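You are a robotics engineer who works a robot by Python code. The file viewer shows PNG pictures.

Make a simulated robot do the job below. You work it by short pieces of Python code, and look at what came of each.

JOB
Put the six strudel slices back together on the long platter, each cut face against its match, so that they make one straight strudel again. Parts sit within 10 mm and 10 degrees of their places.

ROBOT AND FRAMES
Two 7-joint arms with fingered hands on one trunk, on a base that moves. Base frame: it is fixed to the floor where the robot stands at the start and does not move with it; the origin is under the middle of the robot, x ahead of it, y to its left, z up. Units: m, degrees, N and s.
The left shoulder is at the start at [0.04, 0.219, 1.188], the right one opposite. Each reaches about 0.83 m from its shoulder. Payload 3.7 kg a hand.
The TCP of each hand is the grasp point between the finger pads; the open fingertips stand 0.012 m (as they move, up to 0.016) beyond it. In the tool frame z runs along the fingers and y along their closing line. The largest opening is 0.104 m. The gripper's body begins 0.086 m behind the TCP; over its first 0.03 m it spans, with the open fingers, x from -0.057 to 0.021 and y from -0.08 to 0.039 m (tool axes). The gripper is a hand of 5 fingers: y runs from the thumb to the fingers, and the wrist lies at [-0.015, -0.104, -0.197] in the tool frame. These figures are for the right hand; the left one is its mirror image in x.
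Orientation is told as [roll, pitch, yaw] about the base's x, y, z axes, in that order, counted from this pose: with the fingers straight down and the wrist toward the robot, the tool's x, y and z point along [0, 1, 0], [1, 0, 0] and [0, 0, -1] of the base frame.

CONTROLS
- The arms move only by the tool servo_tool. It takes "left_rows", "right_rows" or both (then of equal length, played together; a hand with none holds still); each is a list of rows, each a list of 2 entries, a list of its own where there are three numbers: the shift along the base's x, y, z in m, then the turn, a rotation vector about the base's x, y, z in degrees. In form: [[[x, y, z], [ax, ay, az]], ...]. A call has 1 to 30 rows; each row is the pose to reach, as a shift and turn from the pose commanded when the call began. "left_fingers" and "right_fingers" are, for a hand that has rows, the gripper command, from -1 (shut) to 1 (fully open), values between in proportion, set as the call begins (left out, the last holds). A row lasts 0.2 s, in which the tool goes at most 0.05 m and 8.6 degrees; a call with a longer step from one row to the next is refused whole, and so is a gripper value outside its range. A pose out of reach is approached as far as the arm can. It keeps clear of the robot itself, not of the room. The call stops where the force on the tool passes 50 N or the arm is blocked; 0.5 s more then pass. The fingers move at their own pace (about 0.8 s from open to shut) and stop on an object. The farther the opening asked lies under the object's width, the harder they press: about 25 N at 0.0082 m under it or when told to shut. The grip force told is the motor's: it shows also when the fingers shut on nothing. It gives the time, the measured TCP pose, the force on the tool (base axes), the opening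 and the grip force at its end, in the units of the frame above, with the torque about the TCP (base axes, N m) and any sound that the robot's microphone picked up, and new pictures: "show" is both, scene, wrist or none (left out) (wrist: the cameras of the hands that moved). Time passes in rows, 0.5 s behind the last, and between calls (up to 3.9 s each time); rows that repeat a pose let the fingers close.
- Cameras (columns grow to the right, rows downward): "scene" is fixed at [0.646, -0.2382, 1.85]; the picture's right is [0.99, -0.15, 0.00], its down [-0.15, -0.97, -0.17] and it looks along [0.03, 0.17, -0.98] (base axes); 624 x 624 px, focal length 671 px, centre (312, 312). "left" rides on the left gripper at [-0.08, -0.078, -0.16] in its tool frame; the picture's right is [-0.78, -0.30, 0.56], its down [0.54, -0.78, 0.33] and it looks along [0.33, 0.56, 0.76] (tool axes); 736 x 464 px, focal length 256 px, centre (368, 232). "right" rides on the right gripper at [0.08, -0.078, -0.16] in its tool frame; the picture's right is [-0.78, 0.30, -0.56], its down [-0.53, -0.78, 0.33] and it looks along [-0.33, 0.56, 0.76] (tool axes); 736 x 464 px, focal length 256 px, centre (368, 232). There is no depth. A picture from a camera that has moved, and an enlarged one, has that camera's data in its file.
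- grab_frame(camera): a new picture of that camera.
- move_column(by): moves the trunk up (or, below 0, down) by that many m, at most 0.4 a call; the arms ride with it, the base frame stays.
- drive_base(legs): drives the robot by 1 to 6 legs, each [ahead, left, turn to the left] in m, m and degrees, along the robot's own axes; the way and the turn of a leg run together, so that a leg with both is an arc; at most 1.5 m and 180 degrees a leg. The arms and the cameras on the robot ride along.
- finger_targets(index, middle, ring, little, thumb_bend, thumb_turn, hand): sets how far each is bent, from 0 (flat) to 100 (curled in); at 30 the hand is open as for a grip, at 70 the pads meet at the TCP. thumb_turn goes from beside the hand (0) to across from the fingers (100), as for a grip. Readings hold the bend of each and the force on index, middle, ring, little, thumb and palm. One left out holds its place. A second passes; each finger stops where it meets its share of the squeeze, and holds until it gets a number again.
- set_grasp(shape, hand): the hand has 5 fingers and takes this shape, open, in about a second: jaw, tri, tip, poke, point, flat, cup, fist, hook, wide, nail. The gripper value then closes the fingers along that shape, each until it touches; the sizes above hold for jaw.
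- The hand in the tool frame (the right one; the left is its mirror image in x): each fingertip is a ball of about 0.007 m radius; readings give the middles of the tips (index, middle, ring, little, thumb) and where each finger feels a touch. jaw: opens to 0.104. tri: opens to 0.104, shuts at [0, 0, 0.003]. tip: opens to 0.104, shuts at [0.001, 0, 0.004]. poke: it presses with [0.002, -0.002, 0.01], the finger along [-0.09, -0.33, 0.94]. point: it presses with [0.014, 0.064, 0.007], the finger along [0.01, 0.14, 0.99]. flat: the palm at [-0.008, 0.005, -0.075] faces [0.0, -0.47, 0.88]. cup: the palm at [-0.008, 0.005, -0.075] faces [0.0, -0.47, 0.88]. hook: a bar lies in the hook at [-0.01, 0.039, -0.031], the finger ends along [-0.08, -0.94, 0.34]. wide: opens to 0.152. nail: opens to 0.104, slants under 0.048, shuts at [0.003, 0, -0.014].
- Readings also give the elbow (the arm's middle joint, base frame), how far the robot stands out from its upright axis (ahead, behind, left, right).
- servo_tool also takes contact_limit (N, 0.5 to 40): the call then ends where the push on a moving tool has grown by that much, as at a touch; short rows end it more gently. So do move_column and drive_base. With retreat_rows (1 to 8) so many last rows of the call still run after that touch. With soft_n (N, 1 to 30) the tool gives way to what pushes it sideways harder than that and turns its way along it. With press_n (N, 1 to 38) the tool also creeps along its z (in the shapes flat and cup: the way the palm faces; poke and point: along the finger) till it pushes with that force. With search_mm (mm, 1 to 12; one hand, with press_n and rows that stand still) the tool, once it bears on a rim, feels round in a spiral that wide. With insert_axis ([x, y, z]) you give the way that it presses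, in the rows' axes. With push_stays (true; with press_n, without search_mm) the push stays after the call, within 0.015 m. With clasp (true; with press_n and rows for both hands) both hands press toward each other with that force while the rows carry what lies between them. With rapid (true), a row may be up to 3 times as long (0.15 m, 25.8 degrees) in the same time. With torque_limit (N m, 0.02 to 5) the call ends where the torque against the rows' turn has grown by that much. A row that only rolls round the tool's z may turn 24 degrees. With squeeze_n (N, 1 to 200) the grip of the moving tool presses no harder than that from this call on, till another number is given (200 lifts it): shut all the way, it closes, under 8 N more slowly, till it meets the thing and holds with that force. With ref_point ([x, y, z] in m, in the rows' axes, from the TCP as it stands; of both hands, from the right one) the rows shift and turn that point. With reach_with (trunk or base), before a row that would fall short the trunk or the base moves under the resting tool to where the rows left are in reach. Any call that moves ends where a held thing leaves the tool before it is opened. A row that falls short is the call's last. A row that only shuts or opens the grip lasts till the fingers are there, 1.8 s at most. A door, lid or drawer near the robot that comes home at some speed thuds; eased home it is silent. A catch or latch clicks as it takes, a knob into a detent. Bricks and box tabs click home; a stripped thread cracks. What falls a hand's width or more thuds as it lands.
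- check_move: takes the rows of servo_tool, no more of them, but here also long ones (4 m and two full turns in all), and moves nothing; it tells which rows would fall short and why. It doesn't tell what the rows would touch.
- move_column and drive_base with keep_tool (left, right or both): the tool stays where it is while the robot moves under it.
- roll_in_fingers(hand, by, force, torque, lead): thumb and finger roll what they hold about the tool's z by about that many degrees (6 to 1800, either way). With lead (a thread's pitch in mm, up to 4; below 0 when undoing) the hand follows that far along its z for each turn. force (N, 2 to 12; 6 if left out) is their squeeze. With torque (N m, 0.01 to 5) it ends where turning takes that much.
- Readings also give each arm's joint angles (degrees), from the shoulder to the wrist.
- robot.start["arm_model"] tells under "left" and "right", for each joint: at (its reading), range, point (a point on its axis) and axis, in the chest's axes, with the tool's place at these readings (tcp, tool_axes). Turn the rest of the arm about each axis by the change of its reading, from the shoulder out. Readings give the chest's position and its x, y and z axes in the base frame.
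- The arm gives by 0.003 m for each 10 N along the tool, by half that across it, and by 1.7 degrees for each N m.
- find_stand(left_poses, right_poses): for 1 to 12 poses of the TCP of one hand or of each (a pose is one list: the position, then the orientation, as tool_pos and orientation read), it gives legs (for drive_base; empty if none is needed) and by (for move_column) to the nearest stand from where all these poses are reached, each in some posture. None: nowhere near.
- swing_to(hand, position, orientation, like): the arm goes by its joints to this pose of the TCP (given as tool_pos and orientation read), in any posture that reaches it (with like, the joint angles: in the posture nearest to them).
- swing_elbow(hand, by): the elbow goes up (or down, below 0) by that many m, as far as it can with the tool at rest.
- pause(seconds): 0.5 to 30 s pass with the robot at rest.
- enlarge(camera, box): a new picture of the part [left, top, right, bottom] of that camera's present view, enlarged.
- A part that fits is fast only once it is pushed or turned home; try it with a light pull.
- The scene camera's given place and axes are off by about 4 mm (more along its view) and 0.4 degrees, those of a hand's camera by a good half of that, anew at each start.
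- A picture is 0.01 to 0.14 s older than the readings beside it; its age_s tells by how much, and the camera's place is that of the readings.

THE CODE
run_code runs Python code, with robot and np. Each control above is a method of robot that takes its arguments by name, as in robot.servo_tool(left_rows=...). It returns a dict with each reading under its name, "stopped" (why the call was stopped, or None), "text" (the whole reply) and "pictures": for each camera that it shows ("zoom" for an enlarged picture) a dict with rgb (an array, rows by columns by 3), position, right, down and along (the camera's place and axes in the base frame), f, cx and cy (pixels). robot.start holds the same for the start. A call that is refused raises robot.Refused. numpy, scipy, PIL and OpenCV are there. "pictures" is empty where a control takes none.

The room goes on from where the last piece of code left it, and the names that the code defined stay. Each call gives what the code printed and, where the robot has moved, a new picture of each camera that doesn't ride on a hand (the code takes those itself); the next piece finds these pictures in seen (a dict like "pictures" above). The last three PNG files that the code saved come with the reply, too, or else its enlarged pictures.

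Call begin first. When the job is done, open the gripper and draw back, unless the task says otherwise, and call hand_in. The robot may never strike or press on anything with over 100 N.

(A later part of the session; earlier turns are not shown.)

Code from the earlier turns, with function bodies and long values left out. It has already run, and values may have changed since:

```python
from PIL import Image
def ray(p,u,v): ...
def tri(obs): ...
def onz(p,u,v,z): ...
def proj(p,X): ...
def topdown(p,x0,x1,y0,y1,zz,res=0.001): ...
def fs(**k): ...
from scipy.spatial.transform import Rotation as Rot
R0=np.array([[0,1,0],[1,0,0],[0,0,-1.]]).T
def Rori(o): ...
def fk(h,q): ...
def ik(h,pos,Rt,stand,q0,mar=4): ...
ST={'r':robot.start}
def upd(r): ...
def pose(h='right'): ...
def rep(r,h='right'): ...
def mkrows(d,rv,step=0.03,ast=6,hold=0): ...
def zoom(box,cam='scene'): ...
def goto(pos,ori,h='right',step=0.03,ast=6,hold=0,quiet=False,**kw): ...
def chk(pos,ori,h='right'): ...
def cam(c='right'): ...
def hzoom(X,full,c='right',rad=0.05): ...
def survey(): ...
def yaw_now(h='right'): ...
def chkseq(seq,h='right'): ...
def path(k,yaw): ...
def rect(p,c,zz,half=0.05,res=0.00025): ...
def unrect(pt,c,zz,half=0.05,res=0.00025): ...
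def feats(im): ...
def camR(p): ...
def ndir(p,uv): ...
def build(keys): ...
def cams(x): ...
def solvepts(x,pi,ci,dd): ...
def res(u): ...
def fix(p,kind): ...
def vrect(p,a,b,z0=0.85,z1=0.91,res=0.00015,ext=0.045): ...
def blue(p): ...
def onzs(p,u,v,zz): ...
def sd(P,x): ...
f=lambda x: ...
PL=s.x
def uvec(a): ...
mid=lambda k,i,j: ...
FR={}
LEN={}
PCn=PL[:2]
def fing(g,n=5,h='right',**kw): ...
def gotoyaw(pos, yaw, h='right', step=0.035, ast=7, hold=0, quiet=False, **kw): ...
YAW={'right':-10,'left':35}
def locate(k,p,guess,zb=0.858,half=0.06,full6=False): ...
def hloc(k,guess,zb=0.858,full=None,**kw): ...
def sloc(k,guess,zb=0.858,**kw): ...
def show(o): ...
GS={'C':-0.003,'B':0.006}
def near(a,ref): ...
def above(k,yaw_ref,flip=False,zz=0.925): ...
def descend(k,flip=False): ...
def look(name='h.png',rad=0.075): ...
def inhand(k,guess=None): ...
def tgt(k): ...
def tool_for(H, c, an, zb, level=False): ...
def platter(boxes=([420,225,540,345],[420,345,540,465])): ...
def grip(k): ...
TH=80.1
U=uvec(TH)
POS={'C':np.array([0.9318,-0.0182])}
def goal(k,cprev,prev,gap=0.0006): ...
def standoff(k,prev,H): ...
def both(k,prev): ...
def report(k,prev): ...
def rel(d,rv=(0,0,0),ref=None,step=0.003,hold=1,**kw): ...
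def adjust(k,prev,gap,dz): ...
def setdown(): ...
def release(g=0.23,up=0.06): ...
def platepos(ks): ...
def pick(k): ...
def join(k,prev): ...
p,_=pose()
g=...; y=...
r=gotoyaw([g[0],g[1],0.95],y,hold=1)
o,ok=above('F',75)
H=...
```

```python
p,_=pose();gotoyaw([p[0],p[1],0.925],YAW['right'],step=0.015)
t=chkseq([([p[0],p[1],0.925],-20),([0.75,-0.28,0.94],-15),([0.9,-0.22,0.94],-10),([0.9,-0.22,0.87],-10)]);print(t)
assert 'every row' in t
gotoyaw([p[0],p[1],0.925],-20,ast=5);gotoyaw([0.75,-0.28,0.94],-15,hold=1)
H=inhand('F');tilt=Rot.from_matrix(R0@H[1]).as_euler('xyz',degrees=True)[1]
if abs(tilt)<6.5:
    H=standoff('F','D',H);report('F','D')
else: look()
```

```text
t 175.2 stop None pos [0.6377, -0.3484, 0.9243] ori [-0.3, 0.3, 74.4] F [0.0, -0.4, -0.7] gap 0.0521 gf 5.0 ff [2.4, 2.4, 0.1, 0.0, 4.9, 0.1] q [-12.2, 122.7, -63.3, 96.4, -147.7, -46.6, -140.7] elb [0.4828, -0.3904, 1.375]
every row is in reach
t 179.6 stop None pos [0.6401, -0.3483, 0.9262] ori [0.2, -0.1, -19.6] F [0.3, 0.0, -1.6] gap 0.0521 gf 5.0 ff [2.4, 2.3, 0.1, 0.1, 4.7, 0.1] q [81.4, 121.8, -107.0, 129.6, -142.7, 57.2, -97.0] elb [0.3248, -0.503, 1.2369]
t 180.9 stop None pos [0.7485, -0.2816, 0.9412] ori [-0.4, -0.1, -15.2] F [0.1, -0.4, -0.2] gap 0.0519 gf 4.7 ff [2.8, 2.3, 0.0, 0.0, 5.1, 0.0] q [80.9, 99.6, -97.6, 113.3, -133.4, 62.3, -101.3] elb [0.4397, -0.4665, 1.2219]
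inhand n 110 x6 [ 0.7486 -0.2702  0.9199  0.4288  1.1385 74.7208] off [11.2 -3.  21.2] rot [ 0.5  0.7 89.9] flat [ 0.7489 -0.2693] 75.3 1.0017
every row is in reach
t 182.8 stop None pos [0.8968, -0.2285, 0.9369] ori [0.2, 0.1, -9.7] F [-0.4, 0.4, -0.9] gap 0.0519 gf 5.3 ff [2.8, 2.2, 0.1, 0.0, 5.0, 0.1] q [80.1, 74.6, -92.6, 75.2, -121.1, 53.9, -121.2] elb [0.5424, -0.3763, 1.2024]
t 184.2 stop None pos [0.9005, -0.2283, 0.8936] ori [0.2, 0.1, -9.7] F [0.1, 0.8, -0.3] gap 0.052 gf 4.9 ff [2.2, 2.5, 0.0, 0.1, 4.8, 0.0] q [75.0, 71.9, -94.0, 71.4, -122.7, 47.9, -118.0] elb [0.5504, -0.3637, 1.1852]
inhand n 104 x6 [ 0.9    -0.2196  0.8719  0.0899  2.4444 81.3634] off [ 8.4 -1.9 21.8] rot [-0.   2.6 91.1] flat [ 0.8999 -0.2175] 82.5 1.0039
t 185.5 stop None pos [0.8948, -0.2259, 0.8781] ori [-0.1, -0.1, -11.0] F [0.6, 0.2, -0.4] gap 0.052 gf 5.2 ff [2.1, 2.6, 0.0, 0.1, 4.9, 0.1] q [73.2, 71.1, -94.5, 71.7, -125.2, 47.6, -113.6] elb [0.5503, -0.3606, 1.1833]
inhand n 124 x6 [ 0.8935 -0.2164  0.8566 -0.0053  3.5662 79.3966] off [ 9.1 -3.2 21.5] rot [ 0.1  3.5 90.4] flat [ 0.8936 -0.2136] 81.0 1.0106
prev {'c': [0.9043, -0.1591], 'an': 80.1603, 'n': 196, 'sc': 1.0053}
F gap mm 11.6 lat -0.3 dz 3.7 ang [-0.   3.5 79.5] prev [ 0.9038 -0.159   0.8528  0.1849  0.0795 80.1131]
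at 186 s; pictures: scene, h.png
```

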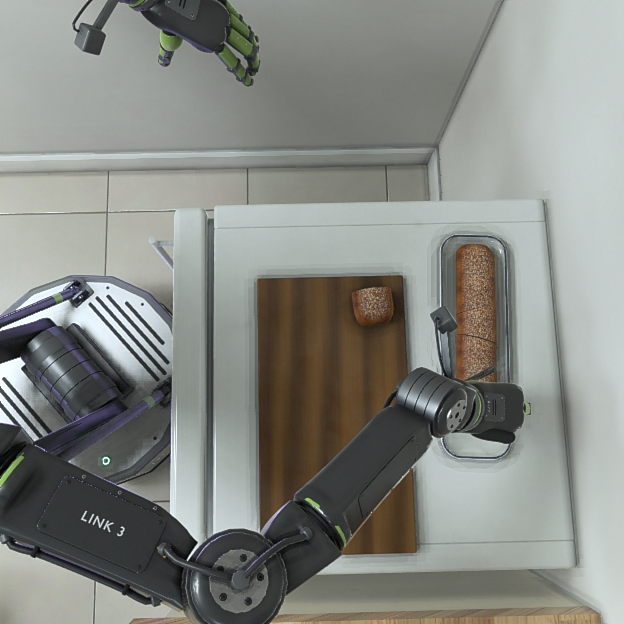

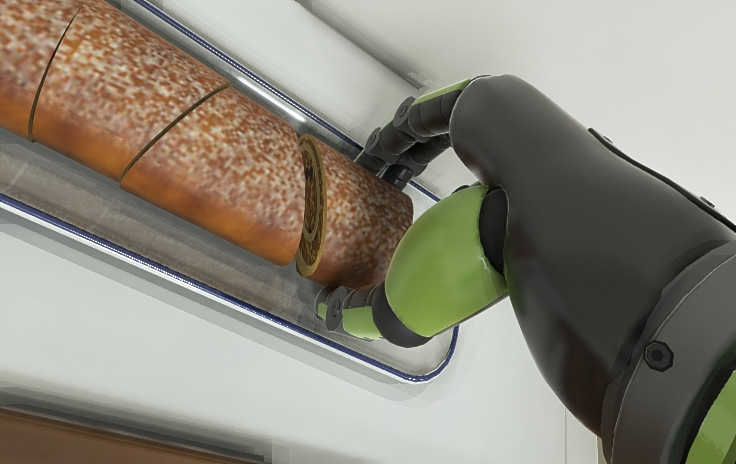

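```python
ok=join('F','D');print(ok)
if ok:
    release()
    c,an=FR['B']
    gotoyaw([0.78,-0.15,0.95],-5);gotoyaw([c[0],c[1],0.95],an-90,hold=1);platepos('CEADF')
    o,ok=above('B',0);look('h2.png')
```

```text
F gap mm 11.7 lat -0.3 dz 3.8 ang [-0.   3.6 79.4] prev [ 0.9038 -0.159   0.8528  0.1873  0.0892 80.112 ]
t 186.6 stop None pos [0.8959, -0.2206, 0.8763] ori [3.5, 0.1, -10.6] F [0.3, 0.3, -0.6] gap 0.0514 gf 5.3 ff [2.1, 2.8, 0.0, 0.0, 4.8, 0.0] q [72.2, 71.6, -93.9, 71.3, -123.1, 43.8, -113.9] elb [0.5489, -0.3668, 1.1824]
F gap mm 3.9 lat 0.2 dz 2.6 ang [ 1.1  0.  79.7] prev [ 0.9049 -0.1593  0.8527  0.2499  0.001  80.085 ]
t 187.3 stop None pos [0.8982, -0.2155, 0.8735] ori [3.5, -1.2, -9.9] F [-0.2, -0.1, -0.2] gap 0.0514 gf 5.0 ff [2.1, 2.7, 0.0, 0.0, 4.8, 0.0] q [71.7, 71.5, -94.1, 72.0, -125.7, 42.9, -111.7] elb [0.5488, -0.3645, 1.1798]
F gap mm -0.1 lat 1.1 dz 0.3 ang [-0.4  0.1 80.2] prev [ 0.9042 -0.1601  0.8522  0.1155  0.0541 80.0901]
t 188.7 stop stopped in row 4 (right hand): the force on the tool changed by as much as was asked; the commanded pose now lies on the row's line, as far along as the tool got pos [0.8983, -0.2156, 0.873] ori [3.5, -1.2, -10.1] F [-0.4, 0.1, 0.6] gap 0.0516 gf 4.8 ff [2.1, 2.7, 0.0, 0.0, 5.1, 0.1] q [71.6, 71.4, -94.0, 71.8, -125.5, 42.8, -111.8] elb [0.5488, -0.3654, 1.1795]
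F gap mm 0.0 lat 1.1 dz -0.0 ang [-0.   0.2 80.3] prev [ 0.9042 -0.1601  0.8522  0.09    0.0663 80.0967]
True
t 190.4 stop None pos [0.8958, -0.2169, 0.8732] ori [3.5, -1.2, -10.0] F [0.1, 0.1, 0.5] gap 0.0642 gf 0.2 ff [0.0, 0.4, 0.0, 0.0, 0.0, 0.0] q [71.5, 71.9, -94.0, 72.7, -126.1, 43.0, -111.2] elb [0.5462, -0.3663, 1.1799]
t 192.3 stop None pos [0.8937, -0.2162, 0.9343] ori [3.5, -1.2, -10.0] F [1.2, 0.3, -0.4] gap 0.0637 gf 0.1 ff [0.1, 0.1, 0.0, 0.0, 0.1, 0.1] q [77.4, 75.5, -90.5, 77.8, -123.1, 51.3, -116.7] elb [0.5396, -0.3797, 1.1973]
t 193.5 stop None pos [0.779, -0.1506, 0.9478] ori [0.0, -0.1, -5.1] F [0.3, -0.1, 0.0] gap 0.0636 gf 0.0 ff [0.0, 0.0, 0.1, 0.0, 0.0, 0.0] q [76.9, 81.0, -89.0, 108.5, -132.9, 68.1, -101.4] elb [0.5213, -0.4019, 1.2063]
t 194.6 stop None pos [0.7719, -0.0655, 0.952] ori [0.2, 0.2, -2.5] F [0.3, -0.2, 0.8] gap 0.0636 gf 0.1 ff [0.0, 0.0, 0.0, 0.0, 0.1, 0.0] q [77.6, 68.8, -87.3, 106.9, -133.8, 75.6, -97.1] elb [0.5613, -0.3502, 1.1908]
C [ 0.9318 -0.0182] s 122.6 lat 1.0 an 79.7 250
E [ 0.9235 -0.0684] s 71.7 lat 1.4 an 79.7 193
A [ 0.9156 -0.1132] s 26.2 lat 1.3 an 80.7 288
D [ 0.9066 -0.1596] s -21.0 lat 0.4 an 80.1 226
F [ 0.8995 -0.2056] s -67.6 lat 1.4 an 80.3 179
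t 195.3 stop None pos [0.7669, -0.0606, 0.9237] ori [-0.4, -0.2, -2.0] F [0.8, -0.1, 0.2] gap 0.0729 gf 0.1 ff [0.1, 0.0, 0.0, 0.1, 0.0, 0.0] q [77.9, 67.3, -92.8, 106.2, -136.8, 72.7, -93.4] elb [0.5645, -0.3418, 1.1861]
seen {'c': [0.7678, -0.0665], 'an': 87.6816, 'n': 177, 'sc': 1.0002}
at 195 s; pictures: scene, h.png, h2.png
```

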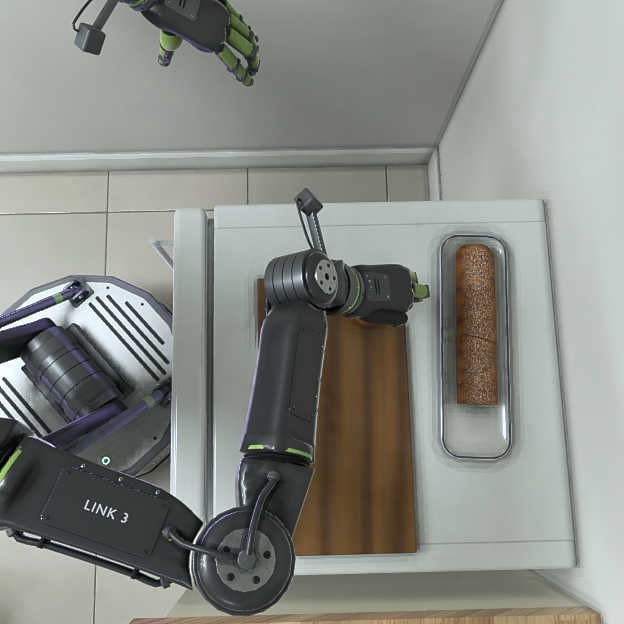

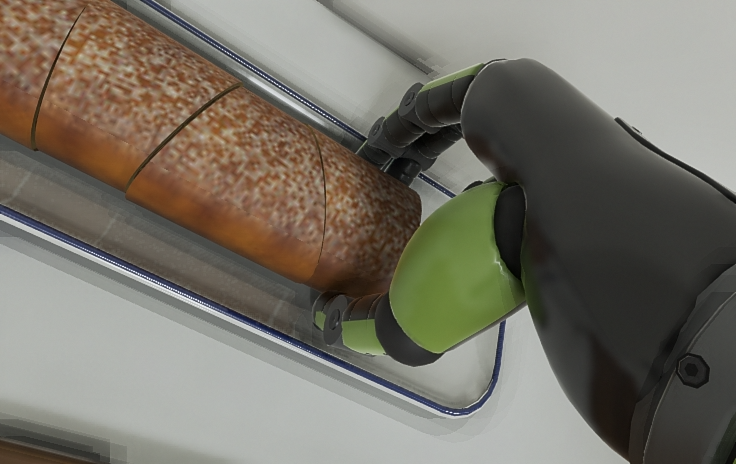

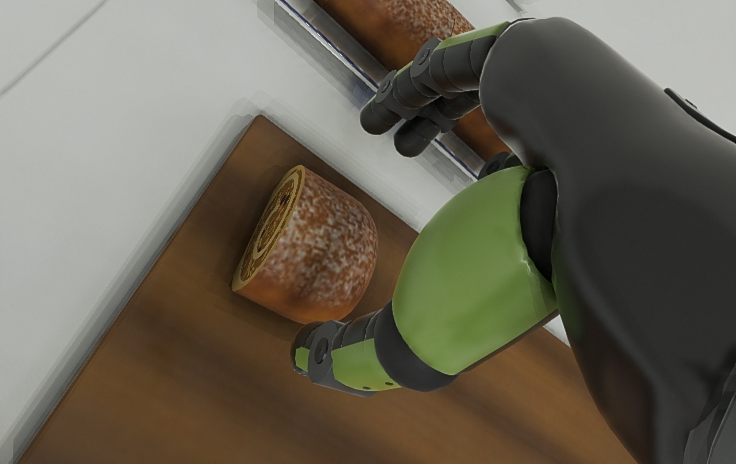

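```python
def standoff(k,prev,H,gap=0.007):
    g=goal(k,POS[prev],prev,gap);T,yaw=tool_for(H,g,TH,0.899)
    t=chkseq([([T[0],T[1],0.94],yaw),(T,yaw),(T-[0,0,0.048],yaw),(T+np.r_[U*0.012,-0.048],yaw)]);print(t)
    if 'every row' not in t: return None
    gotoyaw([T[0],T[1],0.945],yaw,step=0.025,ast=5,hold=1);gotoyaw(T,yaw,step=0.012,hold=2)
    a,b=report(k,prev)
    want=np.r_[b[:2]-U*((LEN[k]+LEN[prev])/2+gap),a[2]];rel(want-a[:3])
    rel([0,0,b[2]+0.004-a[2]],step=0.005,contact_limit=2)
    H=inhand(k);look(rad=0.1);return H
H=pick('B')
assert H is not None and 0.045<ST['r']['right_finger_gap']<0.06
p,_=pose();gotoyaw([p[0],p[1],0.945],YAW['right'],step=0.015)
gotoyaw([0.8,-0.24,0.945],-10,step=0.025)
H=standoff('B','F',H);report('B','F');
```

```text
t 197.6 stop None pos [0.7687, -0.0605, 0.8799] ori [0.2, 0.4, -2.5] F [0.1, 0.6, 0.1] gap 0.0729 gf 0.0 ff [0.1, 0.1, 0.0, 0.1, 0.1, 0.0] q [72.9, 65.1, -94.2, 102.3, -140.6, 67.9, -89.7] elb [0.5677, -0.3321, 1.1721]
{'c': [0.7683, -0.0671], 'an': 87.6871, 'n': 85, 'sc': 1.0005}
t 200.1 stop None pos [0.7692, -0.0597, 0.881] ori [0.2, 0.4, -2.5] F [0.4, 0.4, 0.6] gap 0.0526 gf 4.8 ff [2.0, 2.5, 0.0, 0.0, 4.5, 0.0] q [73.0, 65.1, -94.1, 102.4, -140.5, 67.9, -89.8] elb [0.5647, -0.3335, 1.1736]
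[[0.0089, 0.0337, 0.0036], [-0.0078, 0.0336, 0.0037], [-0.0254, -0.0059, -0.0633], [-0.0363, -0.0061, -0.0685], [0.0001, -0.0339, 0.0031]]
t 201.2 stop None pos [0.7691, -0.0597, 0.8993] ori [0.2, 0.3, -2.4] F [0.2, 1.6, -0.2] gap 0.0526 gf 5.1 ff [2.0, 2.5, 0.0, 0.0, 4.4, 0.0] q [74.7, 66.1, -93.1, 103.9, -138.7, 69.9, -91.4] elb [0.5635, -0.3369, 1.1794]
inhand n 91 x6 [ 0.7684 -0.0676  0.8774 -0.4409 -0.3742 87.4101] off [-8.  -0.3 21.8] rot [-0.7 -0.2 89.8] flat [ 0.7676 -0.0674] 87.2 0.9955
t 202.4 stop None pos [0.7697, -0.0613, 0.9453] ori [0.1, -0.1, -2.5] F [0.2, -0.2, -1.9] gap 0.0526 gf 5.0 ff [2.0, 2.5, 0.0, 0.1, 4.4, 0.0] q [79.0, 67.9, -90.3, 106.9, -134.7, 74.8, -95.0] elb [0.5639, -0.3447, 1.1928]
t 204.5 stop None pos [0.7999, -0.2395, 0.9452] ori [0.0, 0.1, -9.4] F [0.4, -0.2, -0.5] gap 0.0526 gf 5.2 ff [1.8, 2.5, 0.1, 0.0, 4.4, 0.0] q [75.0, 89.8, -88.6, 102.8, -129.0, 60.1, -108.8] elb [0.4853, -0.4355, 1.2147]
every row is in reach
t 205.9 stop None pos [0.8901, -0.2528, 0.9457] ori [0.1, 0.0, -9.8] F [-0.5, -0.5, 0.2] gap 0.0527 gf 5.1 ff [1.9, 2.5, 0.0, 0.0, 4.4, 0.0] q [75.6, 78.4, -86.2, 77.4, -121.4, 54.6, -123.8] elb [0.5296, -0.3916, 1.2011]
t 207.0 stop None pos [0.8912, -0.2524, 0.9198] ori [0.0, -0.1, -9.8] F [0.8, 0.1, -1.0] gap 0.0517 gf 5.1 ff [2.1, 2.2, 0.0, 0.0, 4.6, 0.0] q [72.7, 77.3, -87.2, 75.8, -122.5, 51.1, -121.7] elb [0.5327, -0.3894, 1.193]
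B gap mm 5.5 lat 1.1 dz 44.7 ang [-0.2 -2.1 80.5] prev [ 0.8998 -0.2051  0.8535 -0.1379  0.2373 80.3526]
t 207.4 stop None pos [0.8896, -0.2553, 0.9187] ori [0.0, -0.1, -9.8] F [-0.4, -0.2, -0.1] gap 0.0517 gf 4.8 ff [2.1, 2.3, 0.1, 0.0, 4.5, 0.0] q [72.7, 77.4, -87.2, 76.0, -122.5, 51.0, -121.7] elb [0.5314, -0.3905, 1.1937]
t 209.8 stop None pos [0.889, -0.2537, 0.8784] ori [0.0, -0.1, -9.8] F [0.4, 0.0, -0.5] gap 0.0517 gf 5.2 ff [2.1, 2.8, 0.0, 0.1, 4.8, 0.1] q [70.2, 74.8, -92.0, 72.5, -124.0, 44.6, -117.3] elb [0.5394, -0.3779, 1.1858]
inhand n 73 x6 [ 0.8887 -0.2602  0.8574  0.0198 -1.4193 80.6641] off [-6.4  0.8 21. ] rot [ 0.1 -1.4 90.5] flat [ 0.8886 -0.2613] 80.3 0.9928
B gap mm 6.0 lat -0.1 dz 4.2 ang [-0.1 -1.5 80.7] prev [ 0.8985 -0.206   0.853  -0.1141  0.2092 80.2835]
at 210 s; pictures: scene, h.png
```

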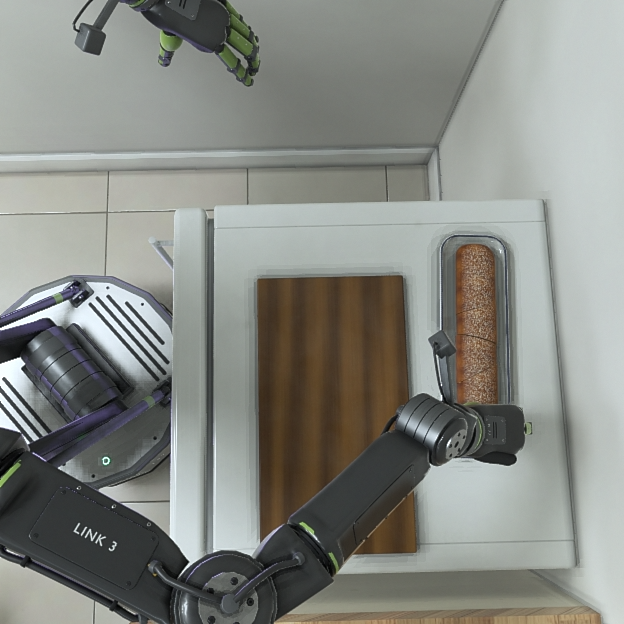

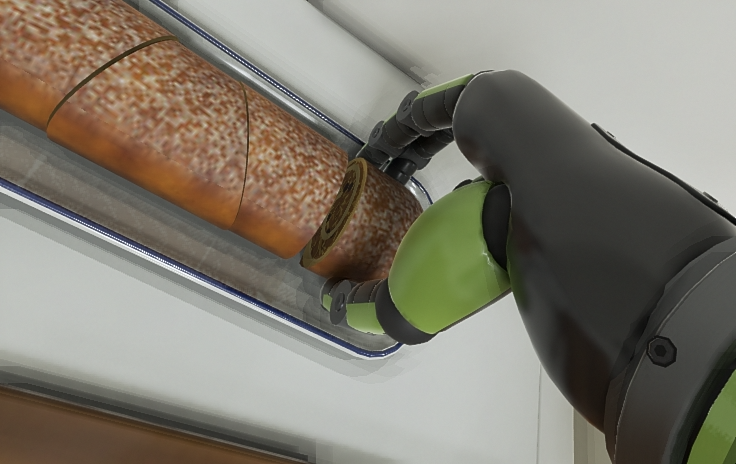

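```python
ok=join('B','F');print(ok)
if ok:
    release()
    gotoyaw([0.66,-0.22,1.0],-10,hold=1,right_fingers=1)
    platepos('CEADFB');print(platter(),PL[:2])
    a=zoom([415,228,535,348]);b=zoom([415,348,535,468]);Image.fromarray(np.vstack([a['rgb'],b['rgb']])).save('s.png')
    full=cam();hz=hzoom(np.r_[PCn,0.87],full,rad=0.14);Image.fromarray(hz['rgb']).save('h2.png')
```

```text
B gap mm 5.9 lat -0.2 dz 4.3 ang [-0.1 -1.5 80.7] prev [ 0.8984 -0.2061  0.853  -0.073   0.2772 80.2391]
t 210.6 stop None pos [0.8906, -0.2531, 0.8765] ori [-1.6, 0.0, -10.4] F [0.3, -0.5, -0.2] gap 0.0517 gf 5.5 ff [1.9, 2.8, 0.0, 0.0, 4.6, 0.1] q [70.3, 73.6, -92.1, 72.1, -125.3, 46.5, -116.4] elb [0.5444, -0.3706, 1.184]
B gap mm 4.9 lat -0.4 dz 1.9 ang [-0.3  0.4 79.6] prev [ 0.8987 -0.2057  0.8539 -0.1054  0.2808 80.2808]
t 211.4 stop None pos [0.8911, -0.2477, 0.8755] ori [-1.1, 0.1, -9.9] F [-0.2, -0.4, -0.9] gap 0.0517 gf 5.0 ff [1.9, 2.9, 0.0, 0.1, 4.7, 0.1] q [70.3, 73.3, -92.0, 71.7, -124.7, 46.0, -117.1] elb [0.544, -0.3745, 1.1845]
B gap mm 0.6 lat 0.3 dz 1.0 ang [-0.3 -0.1 80.1] prev [ 0.8985 -0.2046  0.8524 -0.0418  0.1567 80.3864]
t 212.8 stop stopped in row 4 (right hand): the force on the tool changed by as much as was asked; the commanded pose now lies on the row's line, as far along as the tool got pos [0.8912, -0.2478, 0.8748] ori [-1.1, 0.1, -9.9] F [-0.4, 0.7, 0.5] gap 0.0523 gf 5.5 ff [1.8, 2.8, 0.1, 0.0, 5.0, 0.0] q [70.1, 73.2, -92.0, 71.5, -124.7, 45.9, -117.1] elb [0.5439, -0.3727, 1.1857]
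B gap mm 0.1 lat -0.2 dz 0.4 ang [ 0.2  0.1 79.9] prev [ 0.8972 -0.2063  0.8525 -0.0386  0.1706 80.2414]
True
t 214.5 stop None pos [0.8909, -0.2478, 0.876] ori [-1.1, 0.1, -10.0] F [0.5, 0.8, 0.4] gap 0.0658 gf 0.0 ff [0.1, 0.1, 0.1, 0.0, 0.0, 0.0] q [70.2, 73.4, -91.9, 71.9, -124.9, 46.1, -116.9] elb [0.5428, -0.3726, 1.1832]
t 216.2 stop None pos [0.89, -0.248, 0.9362] ori [-1.1, 0.0, -10.0] F [-0.1, 0.4, -0.2] gap 0.0661 gf 0.1 ff [0.0, 0.1, 0.0, 0.0, 0.1, 0.0] q [75.8, 76.9, -88.3, 76.7, -122.6, 54.4, -122.1] elb [0.5365, -0.3866, 1.1998]
t 218.4 stop None pos [0.6589, -0.2203, 1.0016] ori [0.0, -0.1, -10.1] F [-0.5, 0.6, -0.2] gap 0.0948 gf 0.0 ff [0.1, 0.1, 0.0, 0.1, 0.0, 0.1] q [79.1, 104.4, -86.1, 136.4, -130.1, 77.0, -96.4] elb [0.4175, -0.4779, 1.2348]
C [ 0.9318 -0.0182] s 122.6 lat 1.0 an 79.7 248
E [ 0.9235 -0.0684] s 71.7 lat 1.4 an 79.7 212
A [ 0.9156 -0.1132] s 26.2 lat 1.3 an 80.8 294
D [ 0.9066 -0.1596] s -21.0 lat 0.4 an 80.1 224
F [ 0.8995 -0.2056] s -67.6 lat 1.4 an 80.3 186
B [ 0.8912 -0.2542] s -116.9 lat 1.6 an 80.0 245
(array([ 0.9098, -0.1391]), np.float64(80.16)) [ 0.9097 -0.1388]
at 221 s; pictures: scene, h.png, s.png, h2.png
```

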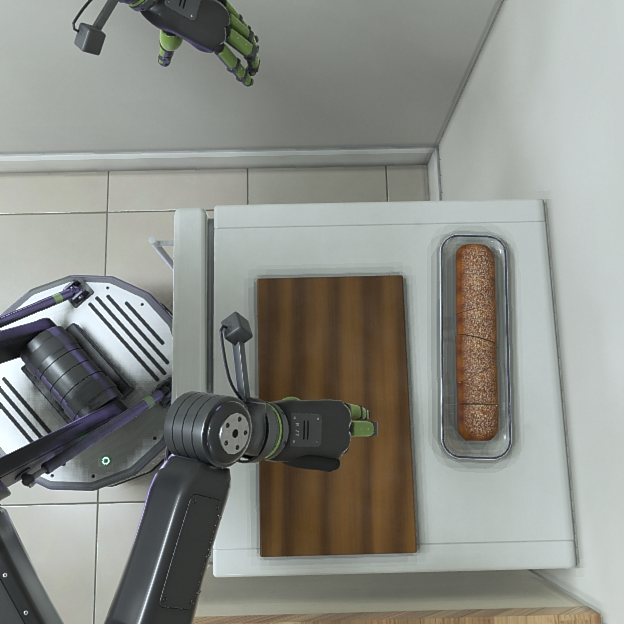

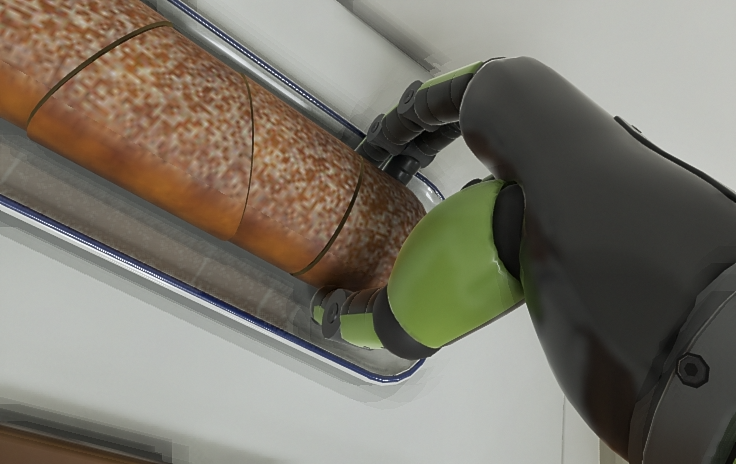

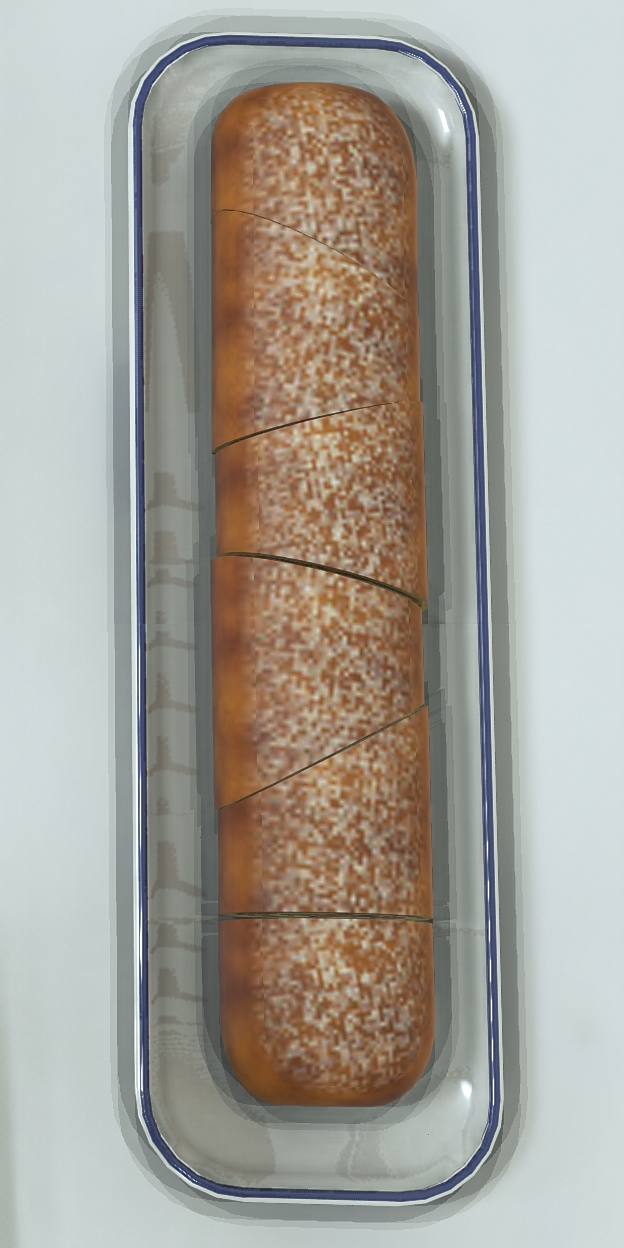

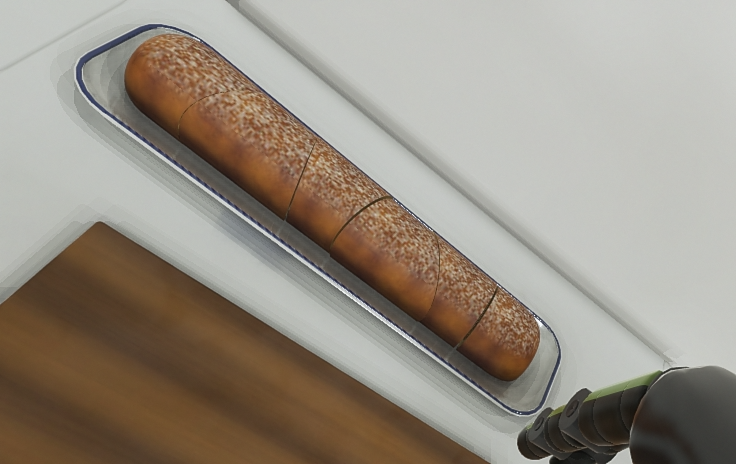

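```python
r=upd(robot.pause(seconds=5));rep(r);platepos('CEADFB');print(platter())
```

```text
t 227.8 stop None pos [0.6587, -0.2203, 1.0019] ori [0.0, -0.1, -10.1] F [-0.2, -0.2, 1.0] gap 0.0948 gf 0.2 ff [0.0, 0.0, 0.1, 0.0, 0.0, 0.0] q [79.1, 104.4, -86.1, 136.4, -130.1, 77.0, -96.4] elb [0.4175, -0.4779, 1.2348]
C [ 0.9318 -0.0182] s 122.6 lat 1.0 an 79.7 255
E [ 0.9235 -0.0684] s 71.7 lat 1.4 an 79.7 214
A [ 0.9156 -0.1132] s 26.2 lat 1.3 an 80.8 297
D [ 0.9066 -0.1596] s -21.0 lat 0.4 an 80.1 233
F [ 0.8995 -0.2056] s -67.6 lat 1.4 an 80.3 188
B [ 0.8912 -0.2543] s -116.9 lat 1.6 an 80.0 245
(array([ 0.9098, -0.1391]), np.float64(80.16))
at 230 s; pictures: scene, 518_zoom.png, 519_zoom.png, 520_zoom.png
```

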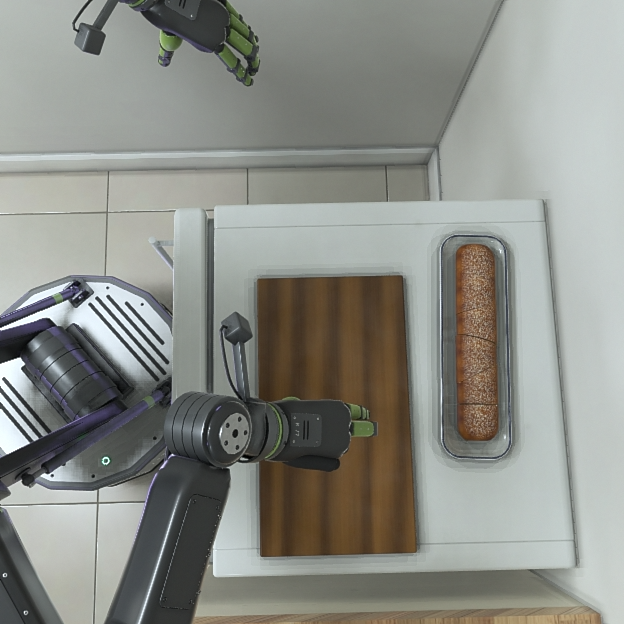

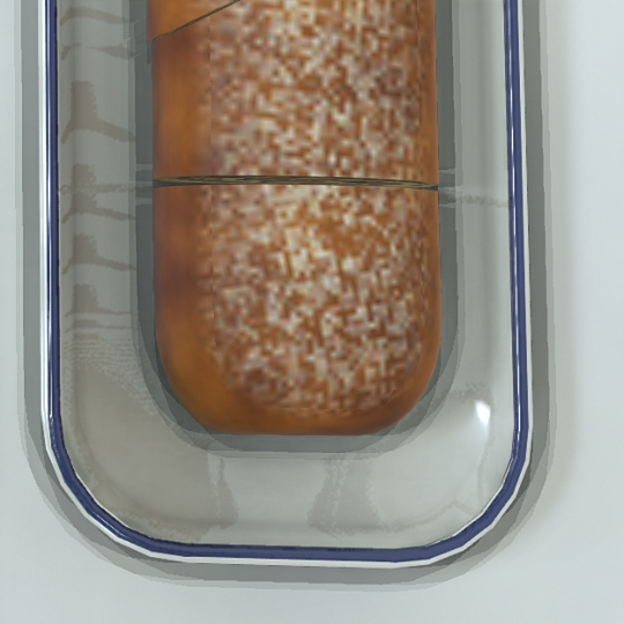

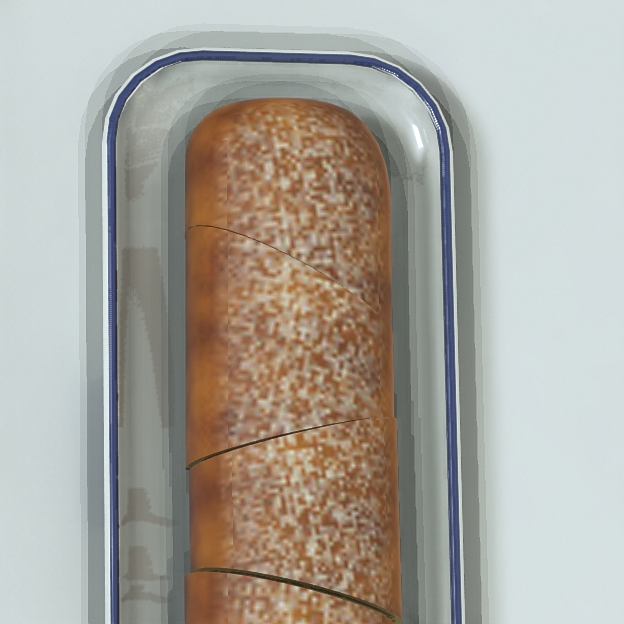

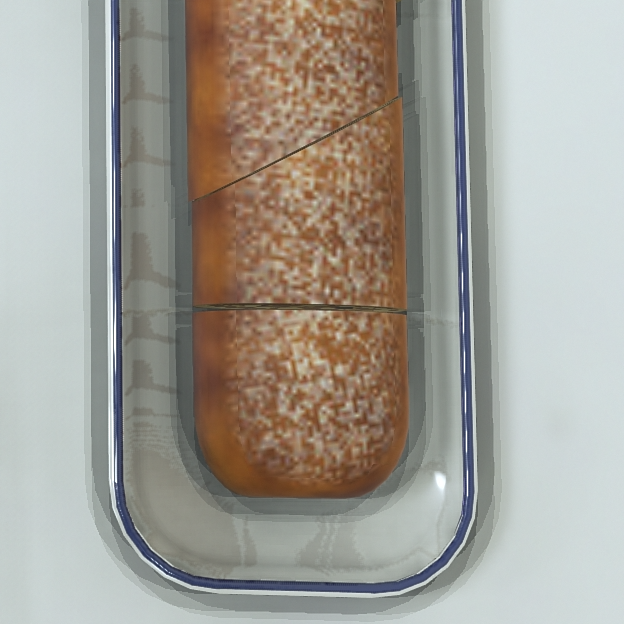

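Request:
hand_in()

```text
Handed in.
```

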